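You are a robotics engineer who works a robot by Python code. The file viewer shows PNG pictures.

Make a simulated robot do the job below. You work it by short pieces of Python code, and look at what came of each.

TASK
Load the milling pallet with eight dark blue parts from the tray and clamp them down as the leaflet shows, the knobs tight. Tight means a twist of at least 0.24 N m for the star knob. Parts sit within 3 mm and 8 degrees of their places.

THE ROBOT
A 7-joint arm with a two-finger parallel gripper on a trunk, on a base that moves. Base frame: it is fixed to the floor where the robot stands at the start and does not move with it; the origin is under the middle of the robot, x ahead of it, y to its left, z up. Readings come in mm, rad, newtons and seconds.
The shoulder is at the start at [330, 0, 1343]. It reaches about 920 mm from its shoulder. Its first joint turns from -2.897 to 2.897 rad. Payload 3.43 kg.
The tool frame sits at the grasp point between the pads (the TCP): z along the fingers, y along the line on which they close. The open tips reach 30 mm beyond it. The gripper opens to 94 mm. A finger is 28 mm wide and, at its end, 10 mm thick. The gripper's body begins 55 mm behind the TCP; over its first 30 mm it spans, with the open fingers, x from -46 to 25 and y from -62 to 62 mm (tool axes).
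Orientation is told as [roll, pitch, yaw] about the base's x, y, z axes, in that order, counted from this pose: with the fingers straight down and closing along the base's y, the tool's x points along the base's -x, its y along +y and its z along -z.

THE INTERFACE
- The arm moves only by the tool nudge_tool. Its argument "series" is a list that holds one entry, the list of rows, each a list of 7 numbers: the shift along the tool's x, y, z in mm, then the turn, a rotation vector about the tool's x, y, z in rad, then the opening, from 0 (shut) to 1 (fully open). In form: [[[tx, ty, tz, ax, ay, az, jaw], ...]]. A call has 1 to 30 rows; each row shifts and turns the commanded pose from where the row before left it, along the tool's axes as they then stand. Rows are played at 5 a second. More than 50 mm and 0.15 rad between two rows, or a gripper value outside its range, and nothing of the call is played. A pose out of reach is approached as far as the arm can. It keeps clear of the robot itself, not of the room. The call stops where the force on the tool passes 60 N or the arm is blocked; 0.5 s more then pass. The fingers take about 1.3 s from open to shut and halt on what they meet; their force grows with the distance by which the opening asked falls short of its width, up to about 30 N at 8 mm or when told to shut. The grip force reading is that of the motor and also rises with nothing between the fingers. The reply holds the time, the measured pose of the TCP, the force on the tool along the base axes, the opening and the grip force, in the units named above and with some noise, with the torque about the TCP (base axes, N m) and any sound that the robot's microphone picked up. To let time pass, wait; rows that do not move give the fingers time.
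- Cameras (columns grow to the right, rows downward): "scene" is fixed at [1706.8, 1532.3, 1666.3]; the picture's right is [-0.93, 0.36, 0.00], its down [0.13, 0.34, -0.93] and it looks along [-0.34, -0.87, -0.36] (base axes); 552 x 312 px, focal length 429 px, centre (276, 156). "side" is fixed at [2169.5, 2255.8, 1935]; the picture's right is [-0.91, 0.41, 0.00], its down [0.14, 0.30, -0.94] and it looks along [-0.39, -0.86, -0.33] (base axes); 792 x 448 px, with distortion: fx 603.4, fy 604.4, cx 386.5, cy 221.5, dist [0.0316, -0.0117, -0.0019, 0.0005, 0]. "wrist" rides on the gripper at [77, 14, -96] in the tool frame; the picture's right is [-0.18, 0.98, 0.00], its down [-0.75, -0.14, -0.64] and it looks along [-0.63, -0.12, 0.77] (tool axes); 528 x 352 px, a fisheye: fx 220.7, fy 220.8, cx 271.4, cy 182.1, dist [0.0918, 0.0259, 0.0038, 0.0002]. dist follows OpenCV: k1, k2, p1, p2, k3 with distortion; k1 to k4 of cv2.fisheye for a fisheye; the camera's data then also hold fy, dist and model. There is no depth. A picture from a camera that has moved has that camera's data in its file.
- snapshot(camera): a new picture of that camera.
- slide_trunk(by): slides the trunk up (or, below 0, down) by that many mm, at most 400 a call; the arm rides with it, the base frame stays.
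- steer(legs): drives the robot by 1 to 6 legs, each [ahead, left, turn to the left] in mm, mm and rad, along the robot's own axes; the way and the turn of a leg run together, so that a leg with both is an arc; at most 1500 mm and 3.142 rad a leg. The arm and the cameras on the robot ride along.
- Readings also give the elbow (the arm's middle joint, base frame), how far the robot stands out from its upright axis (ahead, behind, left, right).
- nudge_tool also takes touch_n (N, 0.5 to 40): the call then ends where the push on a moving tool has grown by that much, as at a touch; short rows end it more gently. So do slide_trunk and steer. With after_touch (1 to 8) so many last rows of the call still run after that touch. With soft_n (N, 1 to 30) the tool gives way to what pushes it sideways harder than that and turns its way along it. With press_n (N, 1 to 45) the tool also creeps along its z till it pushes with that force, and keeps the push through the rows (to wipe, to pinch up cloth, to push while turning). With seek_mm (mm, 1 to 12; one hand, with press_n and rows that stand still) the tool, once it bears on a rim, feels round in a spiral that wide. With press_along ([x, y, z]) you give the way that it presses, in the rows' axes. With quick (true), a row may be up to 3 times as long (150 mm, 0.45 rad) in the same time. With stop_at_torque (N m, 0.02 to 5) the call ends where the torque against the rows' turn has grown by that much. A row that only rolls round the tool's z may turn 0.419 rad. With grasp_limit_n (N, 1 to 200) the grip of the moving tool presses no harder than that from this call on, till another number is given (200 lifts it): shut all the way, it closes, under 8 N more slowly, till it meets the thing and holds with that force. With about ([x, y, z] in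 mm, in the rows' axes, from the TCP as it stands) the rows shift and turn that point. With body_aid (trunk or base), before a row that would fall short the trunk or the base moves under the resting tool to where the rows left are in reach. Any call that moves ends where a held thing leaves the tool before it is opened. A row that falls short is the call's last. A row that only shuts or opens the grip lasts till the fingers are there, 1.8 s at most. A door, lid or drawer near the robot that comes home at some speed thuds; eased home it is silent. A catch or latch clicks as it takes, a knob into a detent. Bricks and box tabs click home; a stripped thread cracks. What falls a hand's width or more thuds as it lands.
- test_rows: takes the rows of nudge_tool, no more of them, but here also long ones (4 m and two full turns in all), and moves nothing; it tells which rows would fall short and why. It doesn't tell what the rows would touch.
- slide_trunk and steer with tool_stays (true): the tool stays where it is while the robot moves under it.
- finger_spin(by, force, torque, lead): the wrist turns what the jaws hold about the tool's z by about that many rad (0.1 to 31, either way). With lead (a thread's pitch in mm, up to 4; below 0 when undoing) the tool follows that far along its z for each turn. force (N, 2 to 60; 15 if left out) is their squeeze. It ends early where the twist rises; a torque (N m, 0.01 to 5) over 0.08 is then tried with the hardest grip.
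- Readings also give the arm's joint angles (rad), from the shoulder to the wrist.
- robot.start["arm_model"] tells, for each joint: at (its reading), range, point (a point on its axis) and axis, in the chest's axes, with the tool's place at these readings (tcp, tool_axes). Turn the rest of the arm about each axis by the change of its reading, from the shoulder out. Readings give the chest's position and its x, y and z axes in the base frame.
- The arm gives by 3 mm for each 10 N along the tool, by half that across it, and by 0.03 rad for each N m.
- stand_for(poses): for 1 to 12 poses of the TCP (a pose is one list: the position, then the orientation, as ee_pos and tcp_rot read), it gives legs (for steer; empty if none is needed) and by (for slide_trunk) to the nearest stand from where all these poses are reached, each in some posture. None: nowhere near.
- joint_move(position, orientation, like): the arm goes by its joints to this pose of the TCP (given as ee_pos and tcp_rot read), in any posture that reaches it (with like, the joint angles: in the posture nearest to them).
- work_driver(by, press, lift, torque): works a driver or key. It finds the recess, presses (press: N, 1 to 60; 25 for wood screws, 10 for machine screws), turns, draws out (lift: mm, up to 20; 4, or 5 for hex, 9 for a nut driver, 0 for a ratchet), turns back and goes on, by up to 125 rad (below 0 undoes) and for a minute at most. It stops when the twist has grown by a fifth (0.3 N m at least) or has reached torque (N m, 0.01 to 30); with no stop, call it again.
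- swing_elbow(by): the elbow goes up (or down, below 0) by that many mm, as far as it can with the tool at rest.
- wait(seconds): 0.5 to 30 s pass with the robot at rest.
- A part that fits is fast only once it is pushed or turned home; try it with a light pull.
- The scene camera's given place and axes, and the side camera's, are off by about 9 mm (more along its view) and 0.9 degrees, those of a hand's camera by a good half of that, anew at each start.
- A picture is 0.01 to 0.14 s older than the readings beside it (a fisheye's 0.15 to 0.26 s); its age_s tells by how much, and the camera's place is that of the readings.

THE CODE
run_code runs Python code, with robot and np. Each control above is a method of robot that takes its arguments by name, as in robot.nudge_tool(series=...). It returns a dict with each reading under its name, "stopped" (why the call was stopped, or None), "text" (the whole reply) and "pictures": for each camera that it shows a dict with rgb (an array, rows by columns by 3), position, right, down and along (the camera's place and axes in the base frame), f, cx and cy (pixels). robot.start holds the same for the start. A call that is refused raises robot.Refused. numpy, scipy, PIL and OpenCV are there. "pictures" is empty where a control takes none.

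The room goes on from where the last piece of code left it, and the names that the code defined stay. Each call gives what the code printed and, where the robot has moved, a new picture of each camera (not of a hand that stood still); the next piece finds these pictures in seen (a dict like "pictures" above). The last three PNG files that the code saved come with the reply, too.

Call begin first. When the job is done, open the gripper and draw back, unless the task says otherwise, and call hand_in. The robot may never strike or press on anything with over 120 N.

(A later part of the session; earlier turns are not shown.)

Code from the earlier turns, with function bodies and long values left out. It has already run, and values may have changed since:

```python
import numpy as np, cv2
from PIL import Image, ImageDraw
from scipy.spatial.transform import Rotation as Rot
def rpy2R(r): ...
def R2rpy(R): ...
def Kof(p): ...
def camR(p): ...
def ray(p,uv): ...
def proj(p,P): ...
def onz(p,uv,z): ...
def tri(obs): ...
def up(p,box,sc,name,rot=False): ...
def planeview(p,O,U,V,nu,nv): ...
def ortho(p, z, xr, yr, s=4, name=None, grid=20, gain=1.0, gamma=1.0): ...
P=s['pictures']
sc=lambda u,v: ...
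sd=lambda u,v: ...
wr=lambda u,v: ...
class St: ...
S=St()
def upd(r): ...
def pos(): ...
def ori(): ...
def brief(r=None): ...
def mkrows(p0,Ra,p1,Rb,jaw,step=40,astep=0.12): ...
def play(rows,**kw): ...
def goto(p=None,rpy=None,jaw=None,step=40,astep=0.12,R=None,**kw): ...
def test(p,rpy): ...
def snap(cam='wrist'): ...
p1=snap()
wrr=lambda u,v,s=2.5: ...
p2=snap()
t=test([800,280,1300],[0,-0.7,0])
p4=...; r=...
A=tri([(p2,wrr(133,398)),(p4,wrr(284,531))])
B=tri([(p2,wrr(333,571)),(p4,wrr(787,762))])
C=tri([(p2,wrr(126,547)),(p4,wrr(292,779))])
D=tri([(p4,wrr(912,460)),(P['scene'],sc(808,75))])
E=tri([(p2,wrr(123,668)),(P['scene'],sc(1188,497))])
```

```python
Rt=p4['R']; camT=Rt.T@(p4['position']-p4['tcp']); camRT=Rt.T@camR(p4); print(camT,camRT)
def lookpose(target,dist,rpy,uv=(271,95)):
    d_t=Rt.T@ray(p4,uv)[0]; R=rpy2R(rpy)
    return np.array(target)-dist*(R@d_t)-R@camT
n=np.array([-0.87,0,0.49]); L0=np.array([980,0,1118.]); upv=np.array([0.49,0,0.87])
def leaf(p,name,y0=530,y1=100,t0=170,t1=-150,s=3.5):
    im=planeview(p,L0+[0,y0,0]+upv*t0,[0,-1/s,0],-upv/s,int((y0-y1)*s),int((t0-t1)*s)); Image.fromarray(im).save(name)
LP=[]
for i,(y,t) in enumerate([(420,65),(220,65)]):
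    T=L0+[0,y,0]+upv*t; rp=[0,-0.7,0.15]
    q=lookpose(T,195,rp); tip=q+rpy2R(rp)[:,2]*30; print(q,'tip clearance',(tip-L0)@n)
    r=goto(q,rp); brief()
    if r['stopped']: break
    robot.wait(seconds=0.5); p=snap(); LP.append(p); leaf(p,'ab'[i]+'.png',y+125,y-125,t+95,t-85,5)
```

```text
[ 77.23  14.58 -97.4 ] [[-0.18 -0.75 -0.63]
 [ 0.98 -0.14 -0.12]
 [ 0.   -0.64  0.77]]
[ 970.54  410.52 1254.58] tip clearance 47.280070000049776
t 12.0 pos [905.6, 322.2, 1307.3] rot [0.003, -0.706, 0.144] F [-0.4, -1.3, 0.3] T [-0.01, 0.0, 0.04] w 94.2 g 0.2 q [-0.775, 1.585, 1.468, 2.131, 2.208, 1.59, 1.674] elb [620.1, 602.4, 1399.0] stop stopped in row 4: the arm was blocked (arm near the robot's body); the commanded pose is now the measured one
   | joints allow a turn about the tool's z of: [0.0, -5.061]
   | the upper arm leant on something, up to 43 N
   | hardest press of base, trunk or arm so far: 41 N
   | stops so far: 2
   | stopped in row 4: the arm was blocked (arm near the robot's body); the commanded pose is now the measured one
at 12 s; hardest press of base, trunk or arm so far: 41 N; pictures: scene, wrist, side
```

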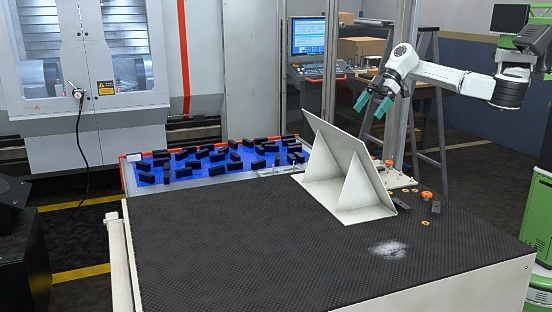

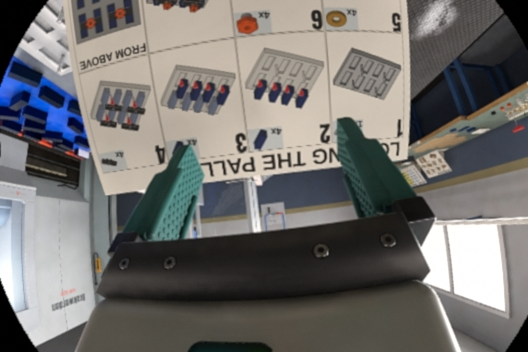

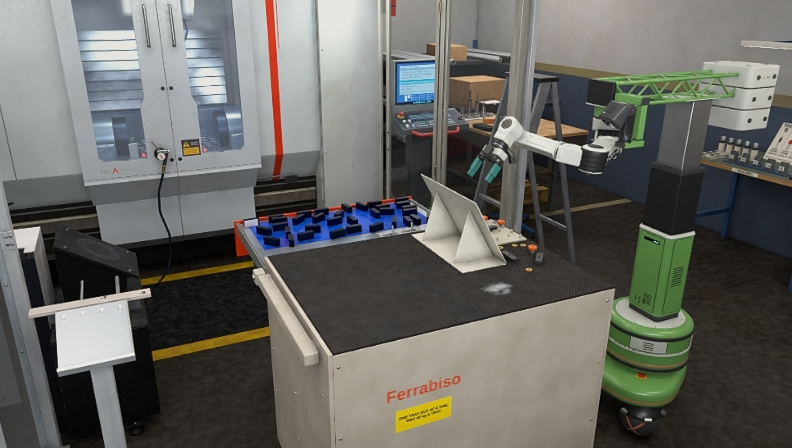

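```python
print(S.last['text'])
up(seen['side'],(460,30,792,230),4.5,'a.png')
up(seen['scene'],(340,0,552,140),6,'b.png')
p5=seen['wrist']; leaf(p5,'c.png')
```

```text
t: 12.0
ee_pos: [905.6, 322.2, 1307.3]
tcp_rot: [0.003, -0.706, 0.144]
wrist_force: [-0.4, -1.3, 0.3]
ft_torque: [-0.01, 0.0, 0.04]
width: 94.2
grip_force: 0.2
joint angles: [-0.775, 1.585, 1.468, 2.131, 2.208, 1.59, 1.674]
elbow: [620.1, 602.4, 1399.0]
joints allow a turn about the tool's z of: [0.0, -5.061]
the upper arm leant on something, up to 43 N
trunk travel left (down, up): [-586.0, 24.0]
robot x, y, heading: [-0.7, 366.8, 0.003]
stands out: [943.0, 450.0, 337.0, 345.0]
chest position: [329.2, 367.7, 1385.9]
chest axes: [[1.0, -0.0002, 0.0], [0.0002, 1.0, 0.0003], [0.0, -0.0003, 1.0]]
hardest press of base, trunk or arm so far: 41 N
stops so far: 2
stopped in row 4: the arm was blocked (arm near the robot's body); the commanded pose is now the measured one
at 12 s; hardest press of base, trunk or arm so far: 41 N; pictures: a.png, b.png, c.png
```

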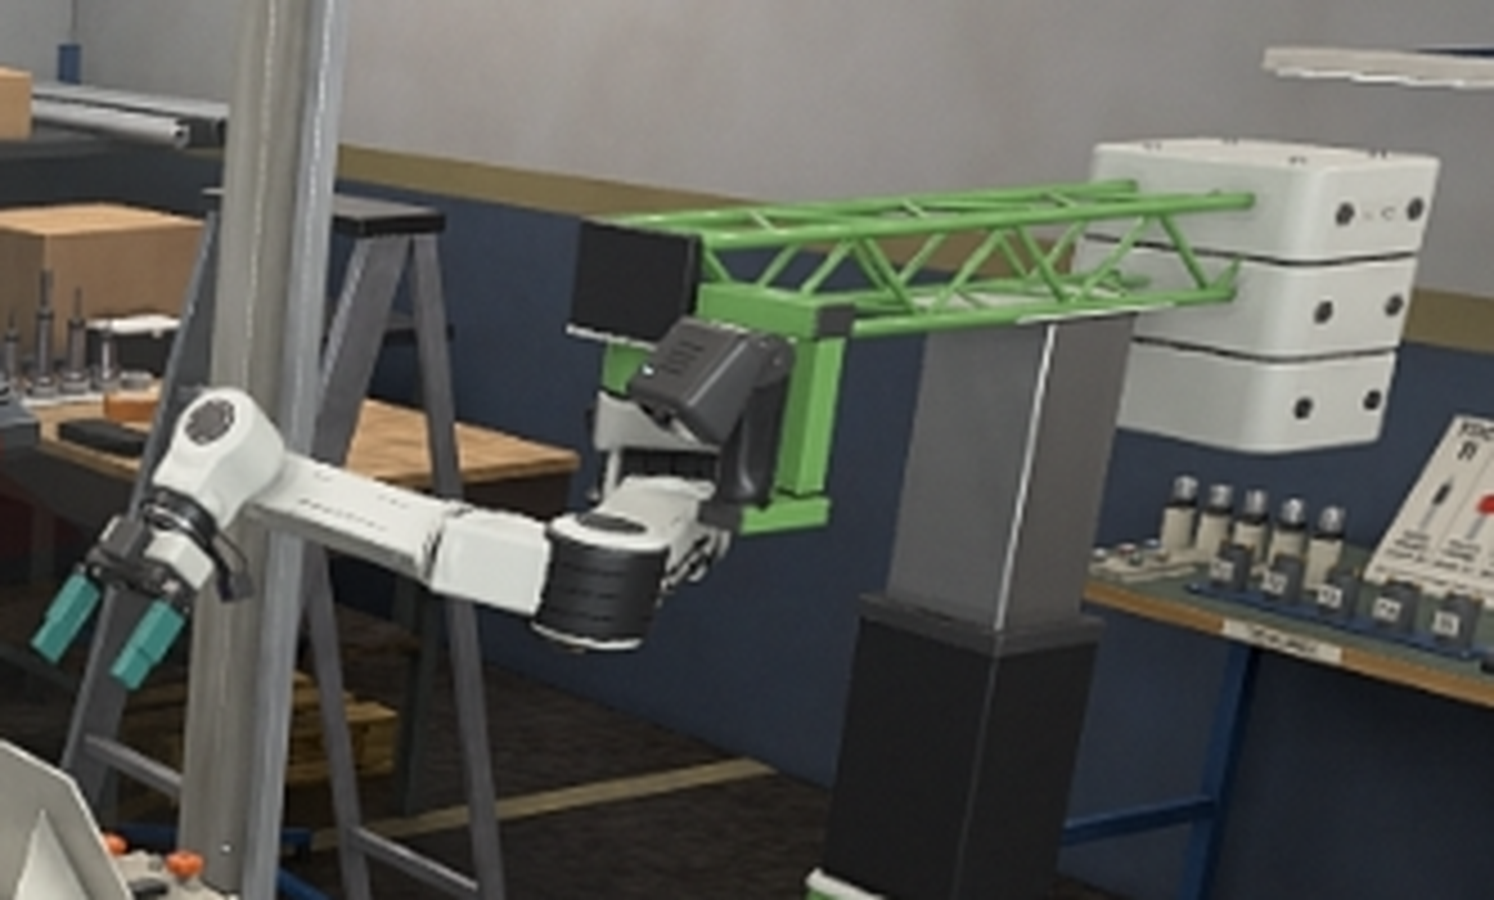

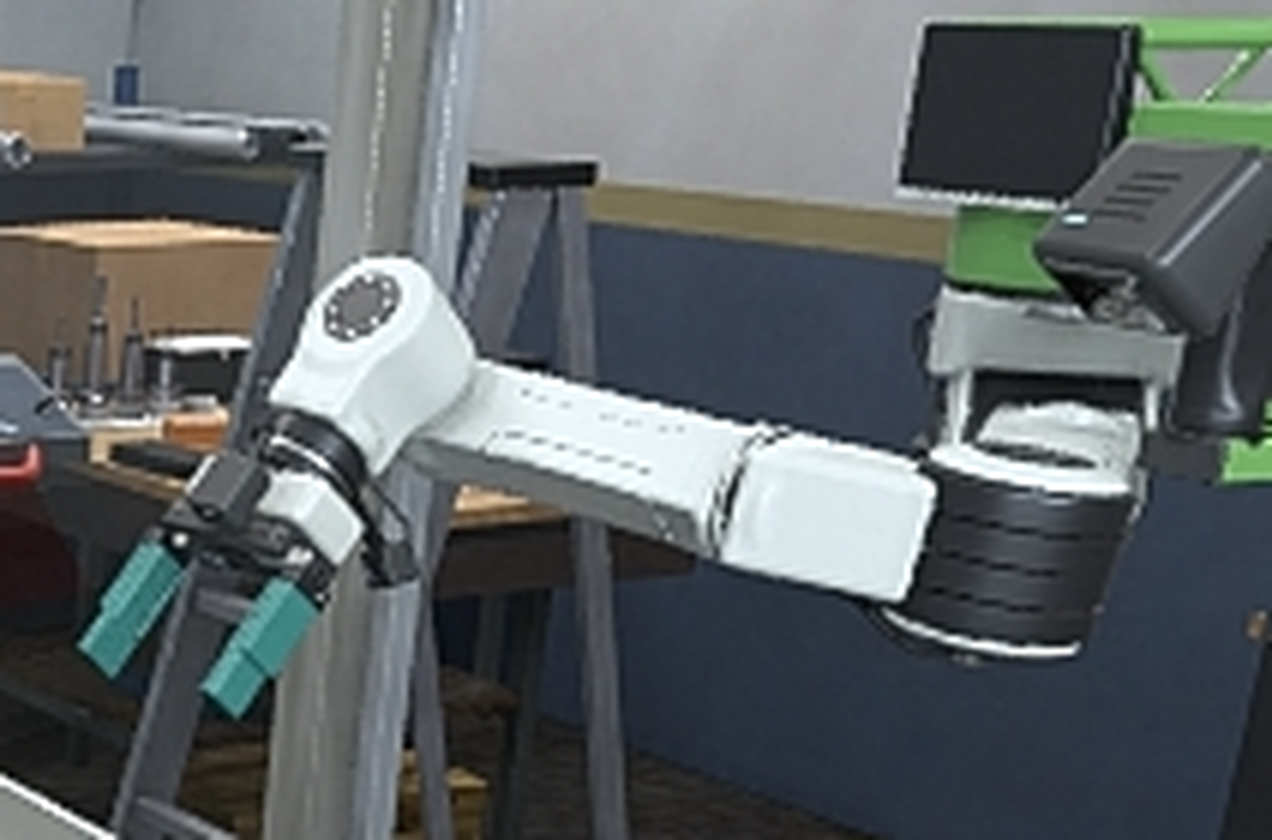

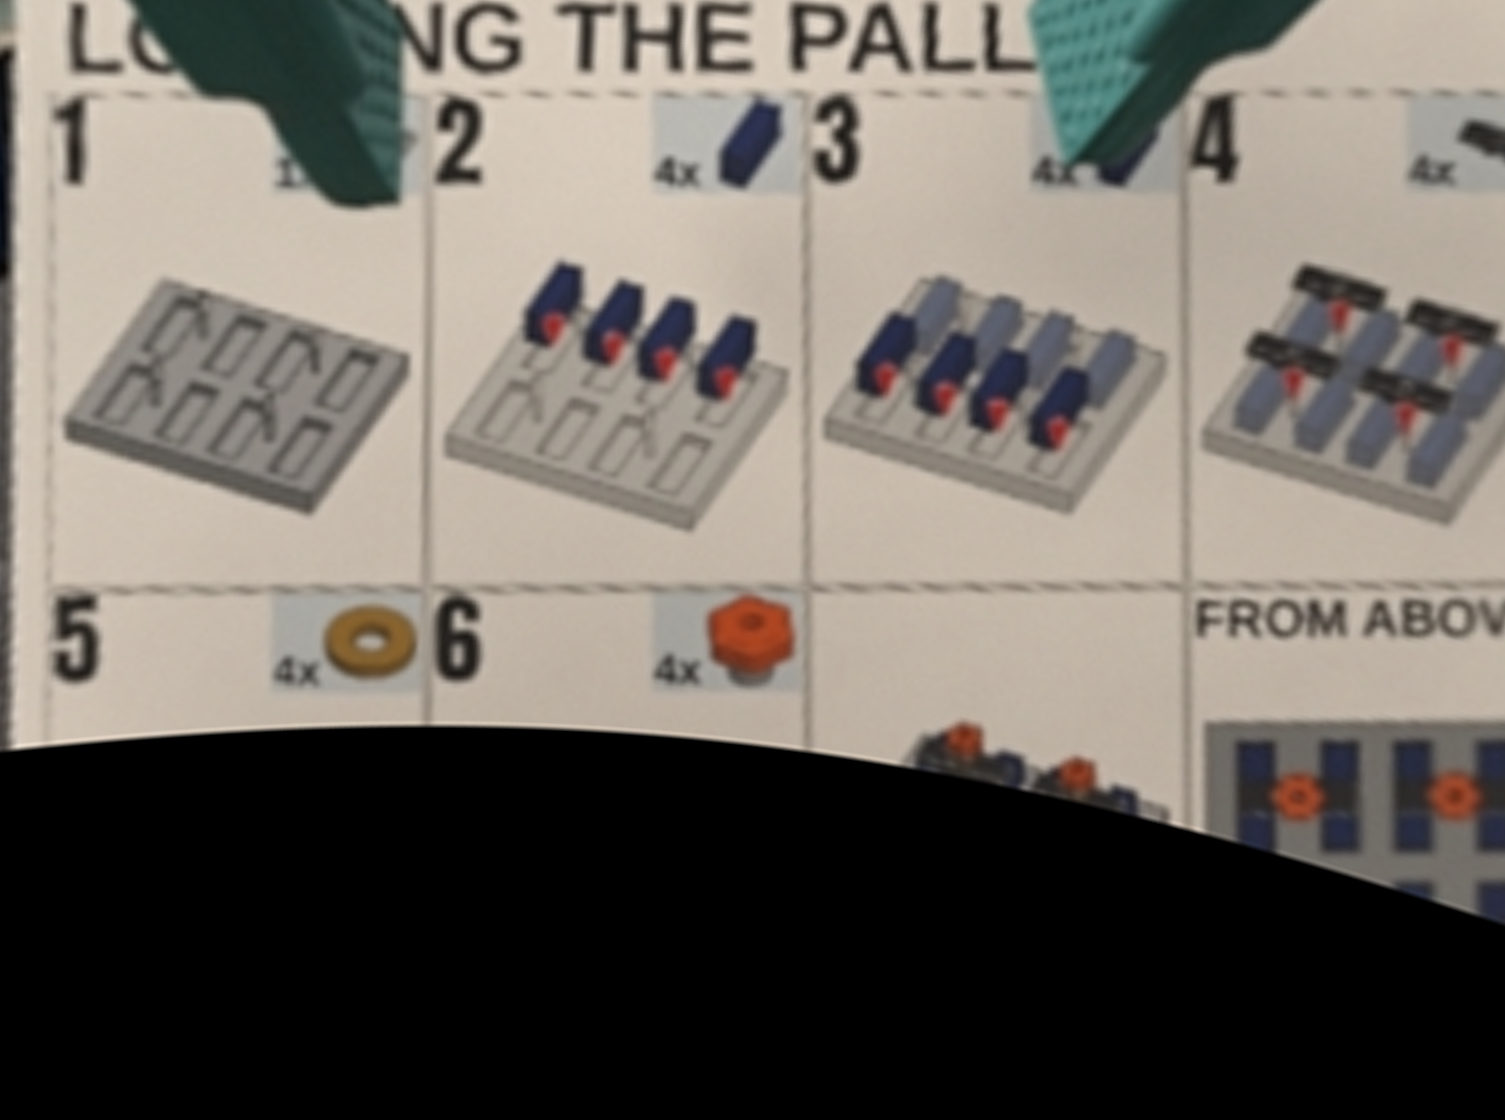

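```python
r=goto(pos()+[0,-120,35],step=20); brief()
lib3=r'''
AM=robot.start['arm_model']; Q0=np.array(AM['at']); AX=np.array(AM['axis'],float); AX/=np.linalg.norm(AX,axis=1,keepdims=True); PT=np.array(AM['point'],float); RG=np.array(AM['range'])
def fk(q):
    R=np.eye(3); t=np.zeros(3); pts=[]; axs=[]
    for i in range(7):
        pts.append(R@PT[i]+t); axs.append(R@AX[i])
        Ri=Rot.from_rotvec(AX[i]*(q[i]-Q0[i])).as_matrix(); ti=PT[i]-Ri@PT[i]
        t=R@ti+t; R=R@Ri
    return R@np.array(AM['tcp'])+t, R@np.array(AM['tool_axes']).T, np.array(pts), np.array(axs)
def chest():
    return np.array(S.last['chest position']),np.array(S.last['chest axes']).T
from scipy.optimize import least_squares
def ik(p,R,q0,ch=None,wq=None):
    c,Rc=ch or chest(); pl=Rc.T@(np.array(p)-c); Rl=Rc.T@R; q0=np.array(q0,float)
    wq=np.ones(7)*0.5 if wq is None else np.array(wq)
    def f(q):
        a,b,_,_=fk(q); return np.r_[a-pl,300*Rot.from_matrix(b.T@Rl).as_rotvec(),wq*(q-q0)]
    s=least_squares(f,np.clip(q0,RG[:,0]+1e-3,RG[:,1]-1e-3),bounds=(RG[:,0],RG[:,1]))
    return s.x, float(np.linalg.norm(s.fun[:6])), Rc@fk(s.x)[2][3]+c
'''
open('lib3.py','w').write(lib3); exec(lib3)
c,Rc=chest(); a,b,pts,_=fk(S.last['joint angles']); print(Rc@a+c,R2rpy(Rc@b),Rc@pts[3]+c)
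print(ik(pos(),ori(),[0.9,1.5,-1.4,2.0,-2.0,1.6,-1.4]))
print(ik(pos(),ori(),[0.2,0.6,0,2.0,0,-1.6,0]))
print(ik(pos(),ori(),[0.2,0.6,0,2.0,2.8,1.6,2.8]))
```

```text
t 13.9 pos [907.4, 202.5, 1343.2] rot [0.002, -0.705, 0.148] F [-0.8, -0.1, -0.3] T [0.01, -0.01, 0.01] w 94.2 g 0.1 q [-0.478, 1.686, 1.45, 1.99, 2.121, 1.686, 1.534] elb [675.1, 505.1, 1429.4] stop None
   | joints allow a turn about the tool's z of: [1.571, -4.712]
   | hardest press of base, trunk or arm so far: 41 N
   | stops so far: 2
[ 905.82  203.49 1344.99] [ 0.   -0.7   0.15] [ 673.24  504.45 1433.11]
(array([ 1.17,  1.51, -1.16,  1.6 , -1.79,  1.3 , -2.9 ]), 0.0025887042661784936, array([ 504.17,   39.04, 1378.67]))
(array([ 0.63,  0.97, -0.44,  1.94,  0.68, -2.01,  0.18]), 0.0034282996355620462, array([ 601.62,  188.66, 1205.39]))
(array([-0.32,  1.32,  1.14,  1.94,  2.46,  2.01,  1.82]), 0.005058435542655029, array([ 684.59,  451.19, 1308.84]))
at 14 s; hardest press of base, trunk or arm so far: 41 N; pictures: scene, wrist, side
```

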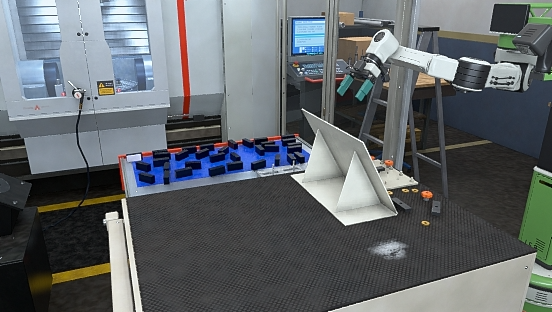

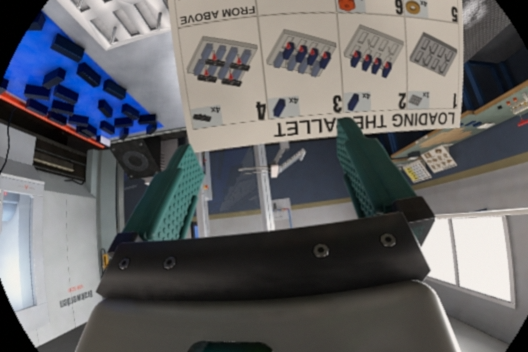

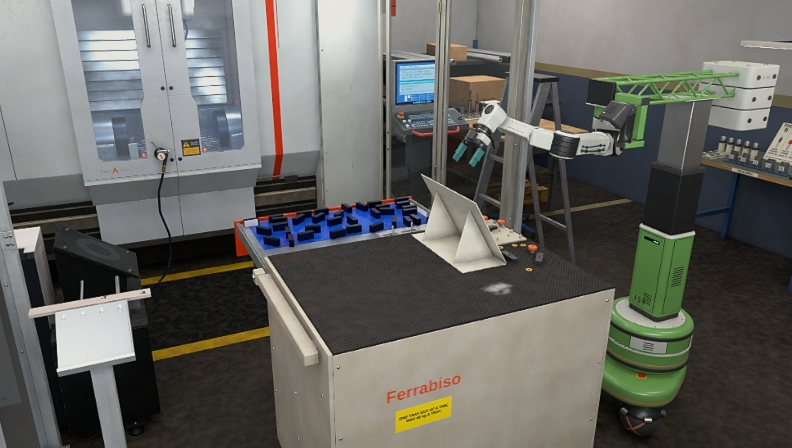

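```python
p6=snap()
r=goto([900,170,1400],[0,-0.9,0.0],step=25); brief()
r=upd(robot.steer(legs=[[-60,-420,0]])); brief(); print(r['robot x, y, heading'],r['stands out'])
for q0 in ([1.2,1.5,-1.3,1.9,1.3,-1.4,0.2],[1.2,1.5,-1.3,1.9,-1.8,1.4,-2.8]):
    print(ik(pos(),ori(),q0))
    print(ik(pos(),rpy2R([0,0,0]),q0))
```

```text
t 14.9 pos [898.5, 168.2, 1398.0] rot [0.003, -0.895, -0.002] F [0.5, -0.7, 0.2] T [0.0, 0.01, 0.04] w 94.2 g 0.0 q [-0.466, 1.758, 1.438, 2.053, 2.239, 1.616, 1.573] elb [670.3, 498.5, 1459.1] stop None
   | joints allow a turn about the tool's z of: [1.222, -5.061]
   | hardest press of base, trunk or arm so far: 41 N
   | stops so far: 2
t 17.8 pos [841.1, -242.9, 1397.9] rot [0.002, -0.894, 0.006] F [0.6, 0.3, 0.1] T [0.03, 0.03, -0.01] w 94.2 g 0.0 q [-0.466, 1.758, 1.438, 2.053, 2.241, 1.616, 1.573] elb [610.7, 81.6, 1457.0] stop None
   | hardest press of base, trunk or arm so far: 41 N
   | stops so far: 2
[-60.8, -47.6, -0.001] [931.0, 450.0, 327.0, 327.0]
(array([ 1.23,  1.41, -1.12,  2.06,  1.03, -1.37,  0.72]), 0.0009180145910556732, array([ 426.38, -382.72, 1342.41]))
(array([ 0.89,  1.79, -1.24,  1.33,  1.72, -1.94,  0.51]), 0.0015152740858059102, array([ 525.17, -302.13, 1479.33]))
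(array([ 1.26,  1.54, -1.09,  1.68, -1.89,  1.22, -2.75]), 0.0002076188914051616, array([ 416.73, -389.61, 1391.87]))
(array([ 0.87,  1.8 , -1.26,  0.94, -1.57,  1.94, -3.  ]), 13.913486895869642, array([ 530.46, -297.01, 1478.63]))
at 18 s; hardest press of base, trunk or arm so far: 41 N; pictures: scene, wrist, side
```

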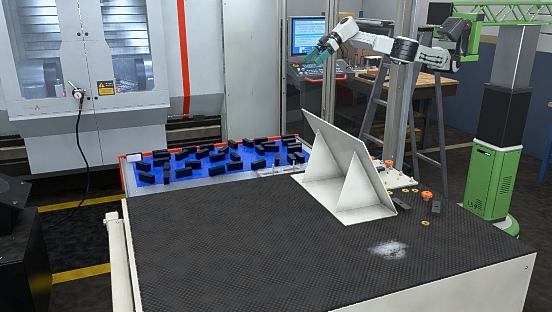

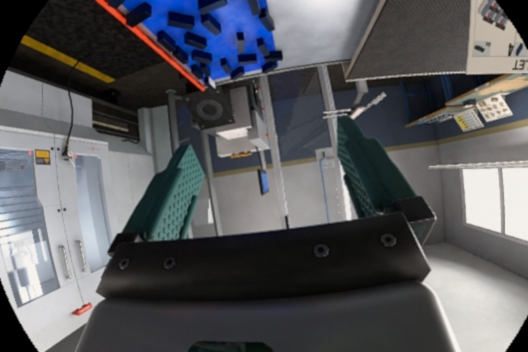

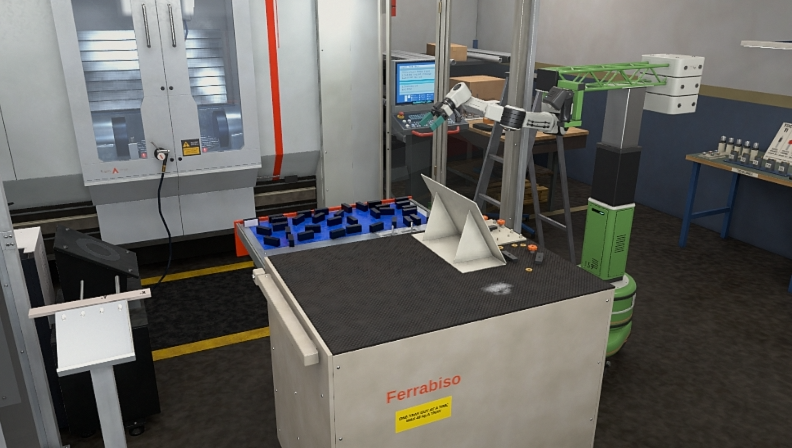

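```python
tp=[1110,-230,1400]; trp=[0,-1.25,0]
print(test(tp,trp))
r=goto(tp,trp,step=25); brief()
for q0 in ([0.6,1.6,-1.4,0.8,1.0,-0.6,0.5],):
    qs,e,el=ik(pos(),ori(),q0,wq=[.1,.5,.5,.1,.1,.1,.1]); print(qs,e,el)
qa=np.array(S.last['joint angles']); c,Rc=chest()
for t in np.linspace(0,1,7):
    a,b,pts,_=fk(qa+(qs-qa)*t); print(Rc@a+c,Rc@pts[3]+c,Rc@pts[5]+c)
```

```text
every row is in reach
t 20.6 pos [1109.1, -230.0, 1398.7] rot [0.01, -1.246, -0.006] F [0.3, -0.3, 0.0] T [-0.03, -0.01, 0.01] w 94.2 g 0.1 q [-0.138, 1.667, 1.696, 0.97, 2.599, 0.85, 1.805] elb [640.3, -29.6, 1414.6] stop None
   | joints allow a turn about the tool's z of: [1.745, -5.061]
   | hardest press of base, trunk or arm so far: 41 N
   | stops so far: 2
[ 0.69  1.56 -1.41  1.03  0.86 -0.56  0.66] 6.775902686182853e-05 [ 581.48 -252.61 1387.4 ]
[1108.13 -230.03 1399.94] [ 641.89  -31.05 1415.93] [ 913.83 -230.83 1465.3 ]
[1046.81 -390.44 1542.68] [ 639.5   -79.64 1428.43] [ 883.83 -270.24 1574.57]
[ 971.71 -420.7  1723.02] [ 632.8  -118.41 1437.19] [ 863.89 -264.48 1645.59]
[ 951.74 -317.91 1837.59] [ 624.77 -150.57 1438.19] [ 863.19 -238.78 1670.49]
[1009.73 -183.1  1803.3 ] [ 615.59 -181.1  1429.43] [ 879.83 -214.25 1647.8 ]
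[1090.43 -139.05 1626.8 ] [ 602.58 -214.45 1411.5 ] [ 903.43 -207.3  1577.84]
[1109.12 -230.   1398.7 ] [ 581.48 -252.61 1387.4 ] [ 914.84 -230.91 1464.12]
at 21 s; hardest press of base, trunk or arm so far: 41 N; pictures: scene, wrist, side
```

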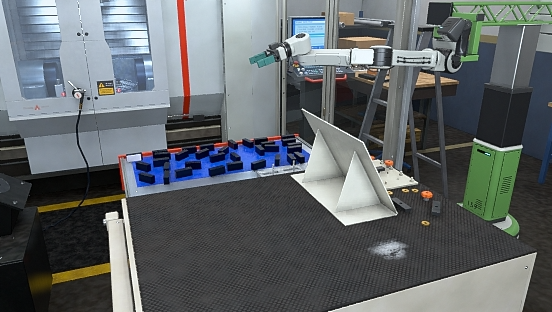

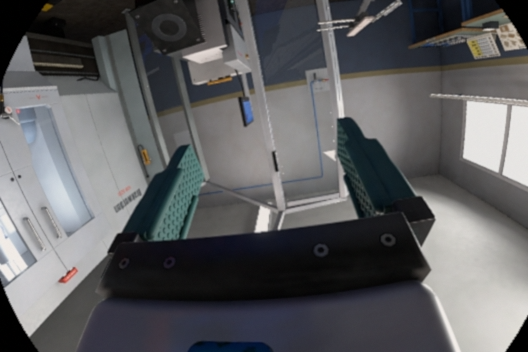

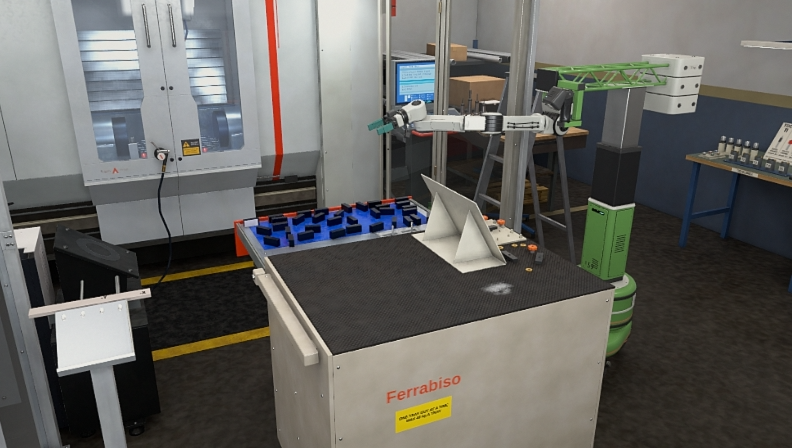

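```python
try:
    r=upd(robot.joint_move(position=[1109,-230,1399],orientation=[0,-1.25,0],like=[float(x) for x in qs])); brief()
except robot.Refused as e: print('refused',e)
```

```text
t 27.5 pos [1109.0, -229.2, 1399.9] rot [0.003, -1.254, -0.007] F [-0.3, 0.0, 2.2] T [-0.04, 0.11, -0.05] w 94.2 g 0.1 q [0.716, 1.731, -1.799, 1.051, 0.869, -0.365, 1.025] elb [572.3, -260.3, 1440.0] stop None
   | hardest press of base, trunk or arm so far: 41 N
   | stops so far: 2
at 27 s; hardest press of base, trunk or arm so far: 41 N; pictures: scene, wrist, side
```

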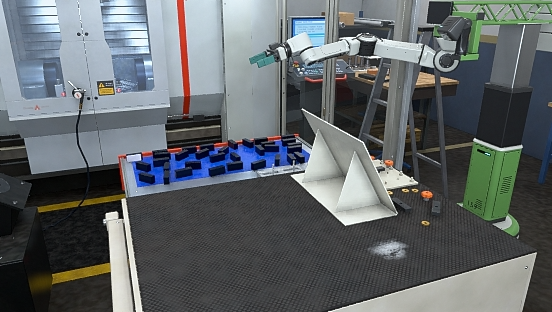

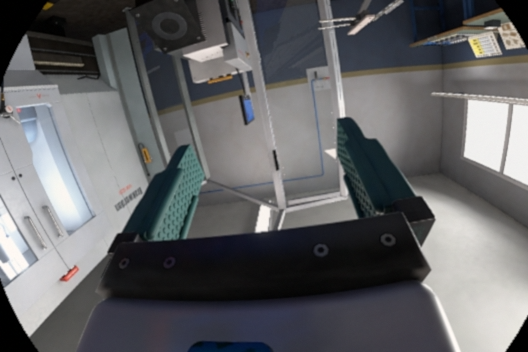

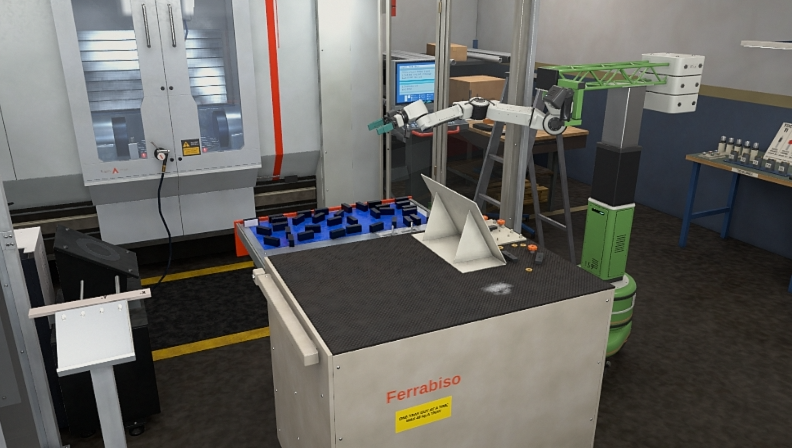

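```python
def safe(p,rpy,step=30,verbose=True,**kw):
    t=test(p,rpy)
    if not t.startswith('every'): print('NOT MOVED',p,t); raise RuntimeError('reach')
    r=goto(p,rpy,step=step,astep=kw.pop('astep',0.1),**kw)
    if verbose or r['stopped']: brief()
    if r['stopped'] and 'touch_n' not in kw: raise RuntimeError('stopped')
    return r
def brief(r=None):
    r=r or S.last
    print('t',r.get('t'),'pos',r['ee_pos'],'rot',r['tcp_rot'],'F',r['wrist_force'],'T',r['ft_torque'],'w',r['width'],'g',r['grip_force'],'q',r['joint angles'],'elb',r['elbow'])
    for l in r['text'].split('\n'):
        if not any(l.startswith(k) for k in ('t:','ee_pos','tcp_rot','wrist_force','ft_torque','width','grip_force','joint angles','elbow','trunk travel','robot x','stands out','chest ','stops so far','joints allow','hardest press of base, trunk or arm so far: 41 N')): print('   |',l)
safe([880,-20,1340],[0,-0.6,0.15])
r=upd(robot.steer(legs=[[0,250,0]])); brief(); print(r['robot x, y, heading'],r['stands out'])
for i,(y,t) in enumerate([(400,-65),(210,-65)]):
    T=L0+[0,y,0]+upv*t; rp=[0,-0.6,0.15]
    q=lookpose(T,210,rp); tip=q+rpy2R(rp)[:,2]*30; print(q,'tip clearance',(tip-L0)@n)
    safe(q,rp)
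    robot.wait(seconds=0.5); p=snap(); LP.append(p); leaf(p,'ab'[i]+'.png',y+125,y-125,t+95,t-85,5)
```

```text
t 30.3 pos [882.2, -23.3, 1341.7] rot [-0.003, -0.598, 0.158] F [0.7, 0.1, 0.6] T [-0.02, -0.01, 0.02] w 94.2 g 0.0 q [0.866, 1.897, -1.593, 1.962, 1.339, -1.1, 1.084] elb [526.7, -289.7, 1514.9]
t 32.7 pos [882.3, 219.5, 1341.0] rot [-0.002, -0.598, 0.153] F [-0.8, -0.7, 0.3] T [0.0, 0.01, 0.03] w 94.2 g 0.0 q [0.866, 1.895, -1.593, 1.96, 1.337, -1.1, 1.084] elb [528.1, -44.3, 1513.4]
[-56.8, 201.0, -0.002] [977.0, 450.0, 316.0, 330.0]
[ 903.2   390.86 1154.57] tip clearance 58.03226455117882
t 35.6 pos [903.5, 392.9, 1154.0] rot [-0.002, -0.598, 0.153] F [-0.4, 0.9, -0.3] T [0.0, 0.0, -0.03] w 94.2 g 0.1 q [0.408, 1.592, -1.899, 1.738, 0.904, -1.086, 1.438] elb [625.1, 81.5, 1394.2]
[ 903.2   200.86 1154.57] tip clearance 58.03226455117882
t 38.1 pos [902.7, 198.3, 1155.1] rot [-0.001, -0.602, 0.143] F [0.5, -0.1, -0.1] T [0.02, -0.03, 0.01] w 94.2 g 0.0 q [0.822, 1.655, -1.93, 1.88, 0.939, -0.899, 1.213] elb [552.0, -49.0, 1409.8]
at 39 s; hardest press of base, trunk or arm so far: 41 N; pictures: scene, wrist, side, a.png, b.png
```

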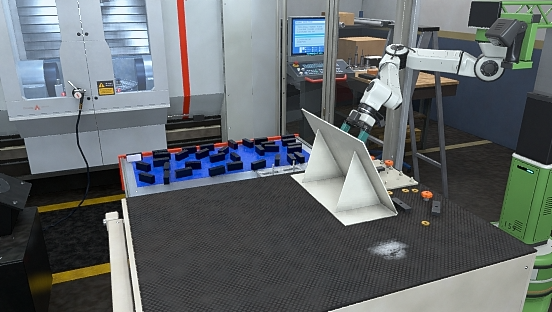

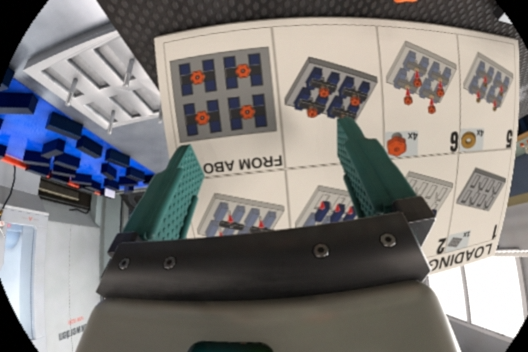

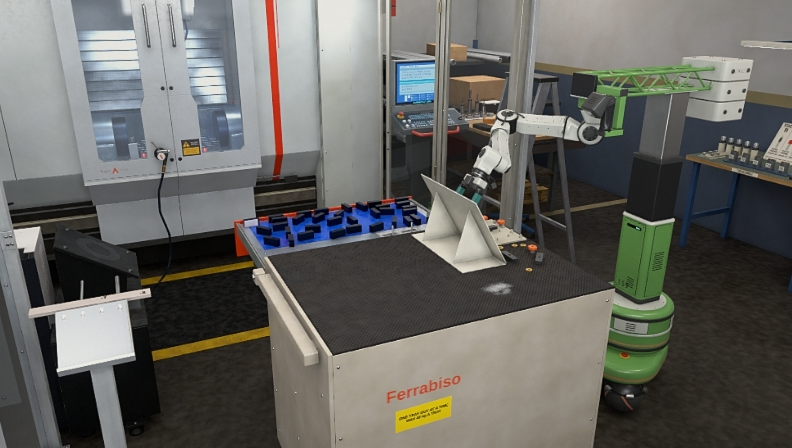

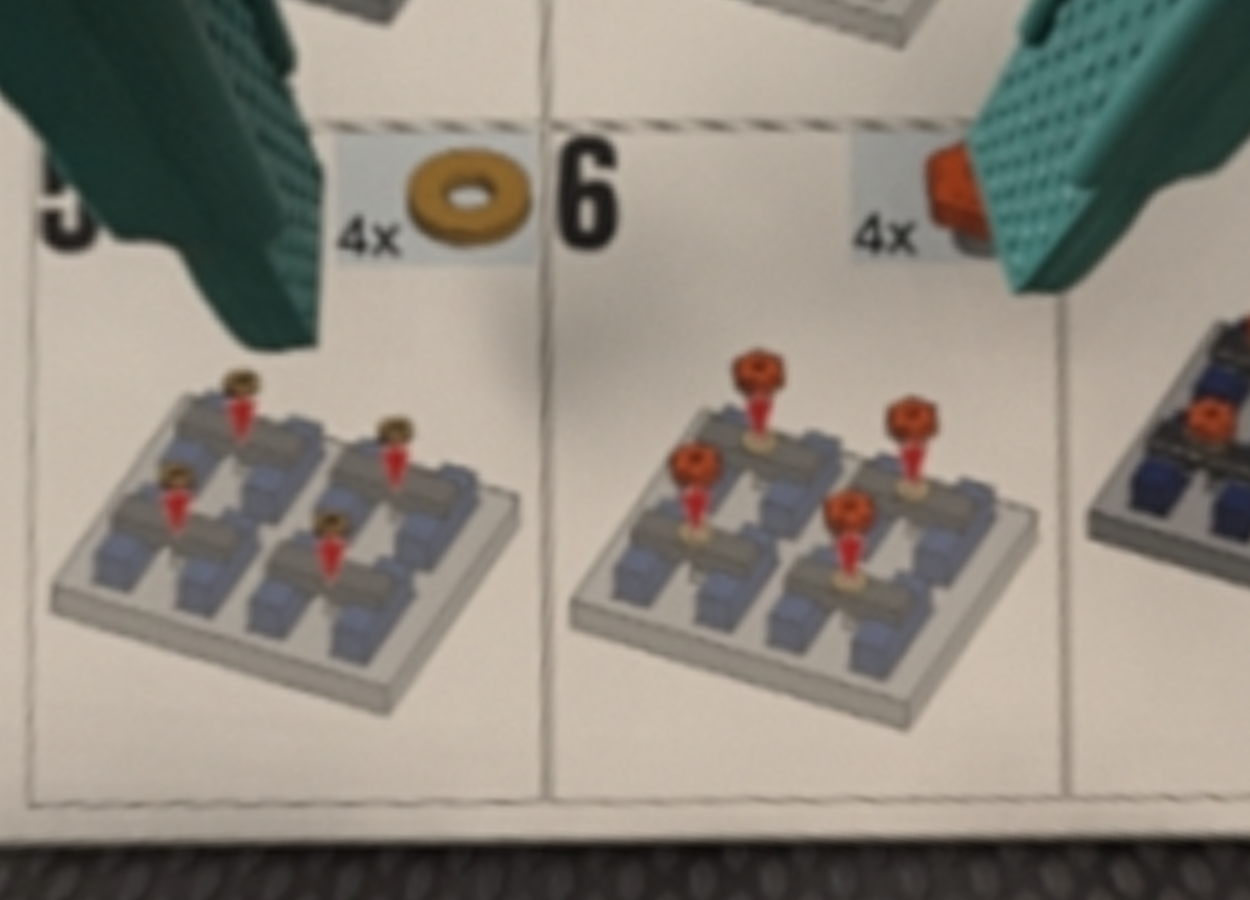

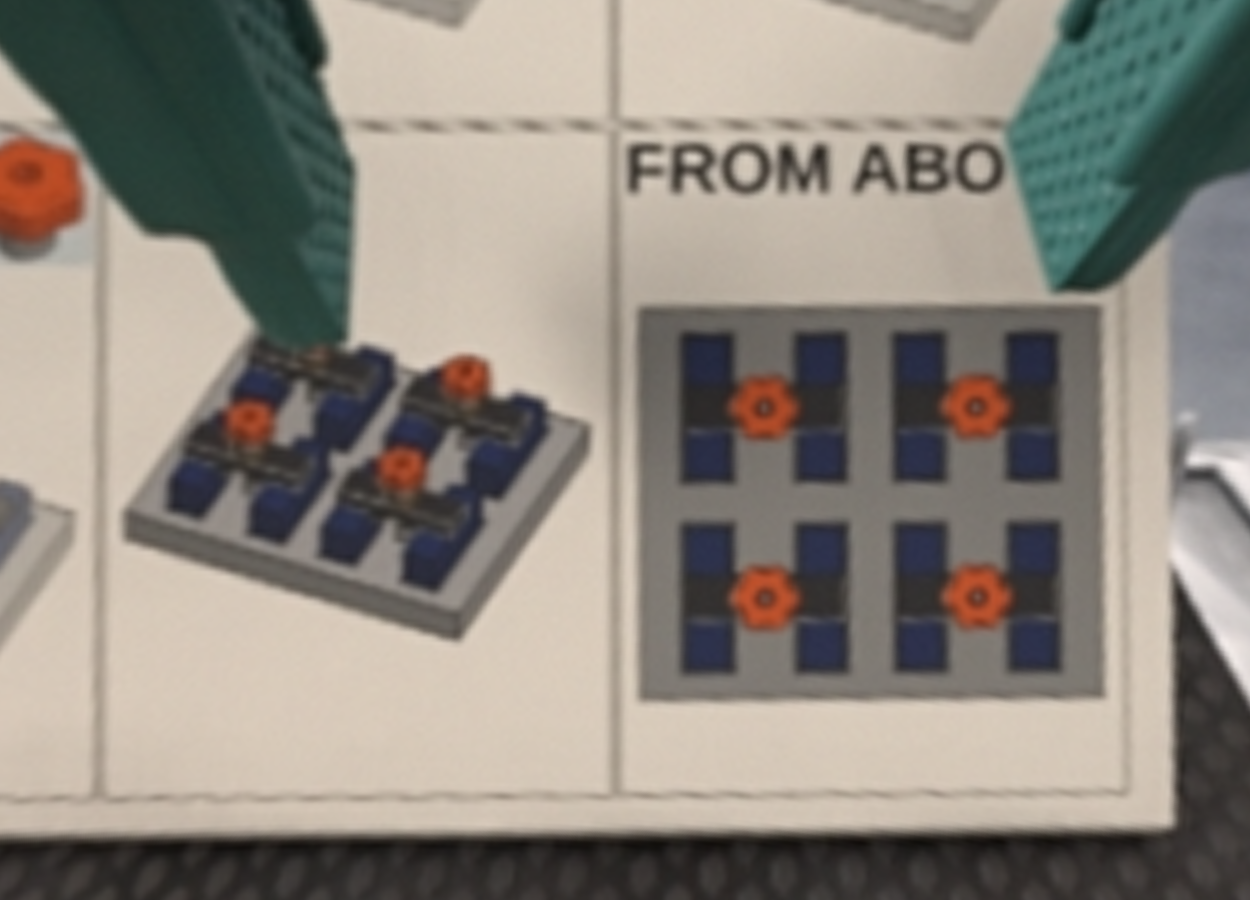

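```python
T=L0+[0,190,0]+upv*85; rp=[0,-0.75,0.15]
q=lookpose(T,195,rp); tip=q+rpy2R(rp)[:,2]*30; print(q,'tip clearance',(tip-L0)@n)
safe(q,rp); robot.wait(seconds=0.5); p=snap(); LP.append(p); leaf(p,'a.png',330,100,150,-10,6)
safe([880,200,1230],[0,-0.4,0.15])
safe([850,200,1180],[0,-0.25,0.15]); robot.wait(seconds=0.5); h1=snap(); up(h1,None,2.8,'b.png',rot=True)
safe([850,450,1180],[0,-0.25,0.15]); robot.wait(seconds=0.5); h2=snap(); up(h2,None,2.8,'c.png',rot=True)
```

```text
[ 976.44  179.93 1269.76] tip clearance 49.113027964289294
t 40.7 pos [976.2, 180.8, 1271.0] rot [0.002, -0.752, 0.147] F [0.5, -0.6, -0.2] T [0.02, -0.02, -0.01] w 94.2 g 0.0 q [0.784, 1.756, -1.805, 1.691, 1.077, -0.82, 1.049] elb [554.2, -31.9, 1461.3]
t 42.5 pos [880.5, 198.9, 1231.7] rot [-0.004, -0.399, 0.156] F [-0.2, 0.0, -0.1] T [-0.01, 0.03, -0.02] w 94.2 g 0.0 q [0.801, 1.855, -1.819, 1.88, 1.422, -1.016, 1.004] elb [545.7, -33.7, 1492.7]
t 44.1 pos [846.4, 199.1, 1176.8] rot [0.006, -0.253, 0.147] F [-0.4, -0.4, -0.3] T [0.02, -0.01, 0.01] w 94.2 g 0.1 q [0.785, 1.803, -1.876, 1.899, 1.478, -1.061, 0.998] elb [552.6, -33.0, 1474.7]
t 46.9 pos [852.0, 450.7, 1179.4] rot [-0.004, -0.246, 0.147] F [0.3, 0.4, 0.6] T [0.04, 0.01, 0.01] w 94.2 g 0.0 q [0.223, 1.742, -1.869, 1.635, 1.48, -1.194, 1.297] elb [636.2, 150.1, 1457.3]
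at 47 s; hardest press of base, trunk or arm so far: 41 N; pictures: scene, wrist, side, a.png, b.png, c.png
```

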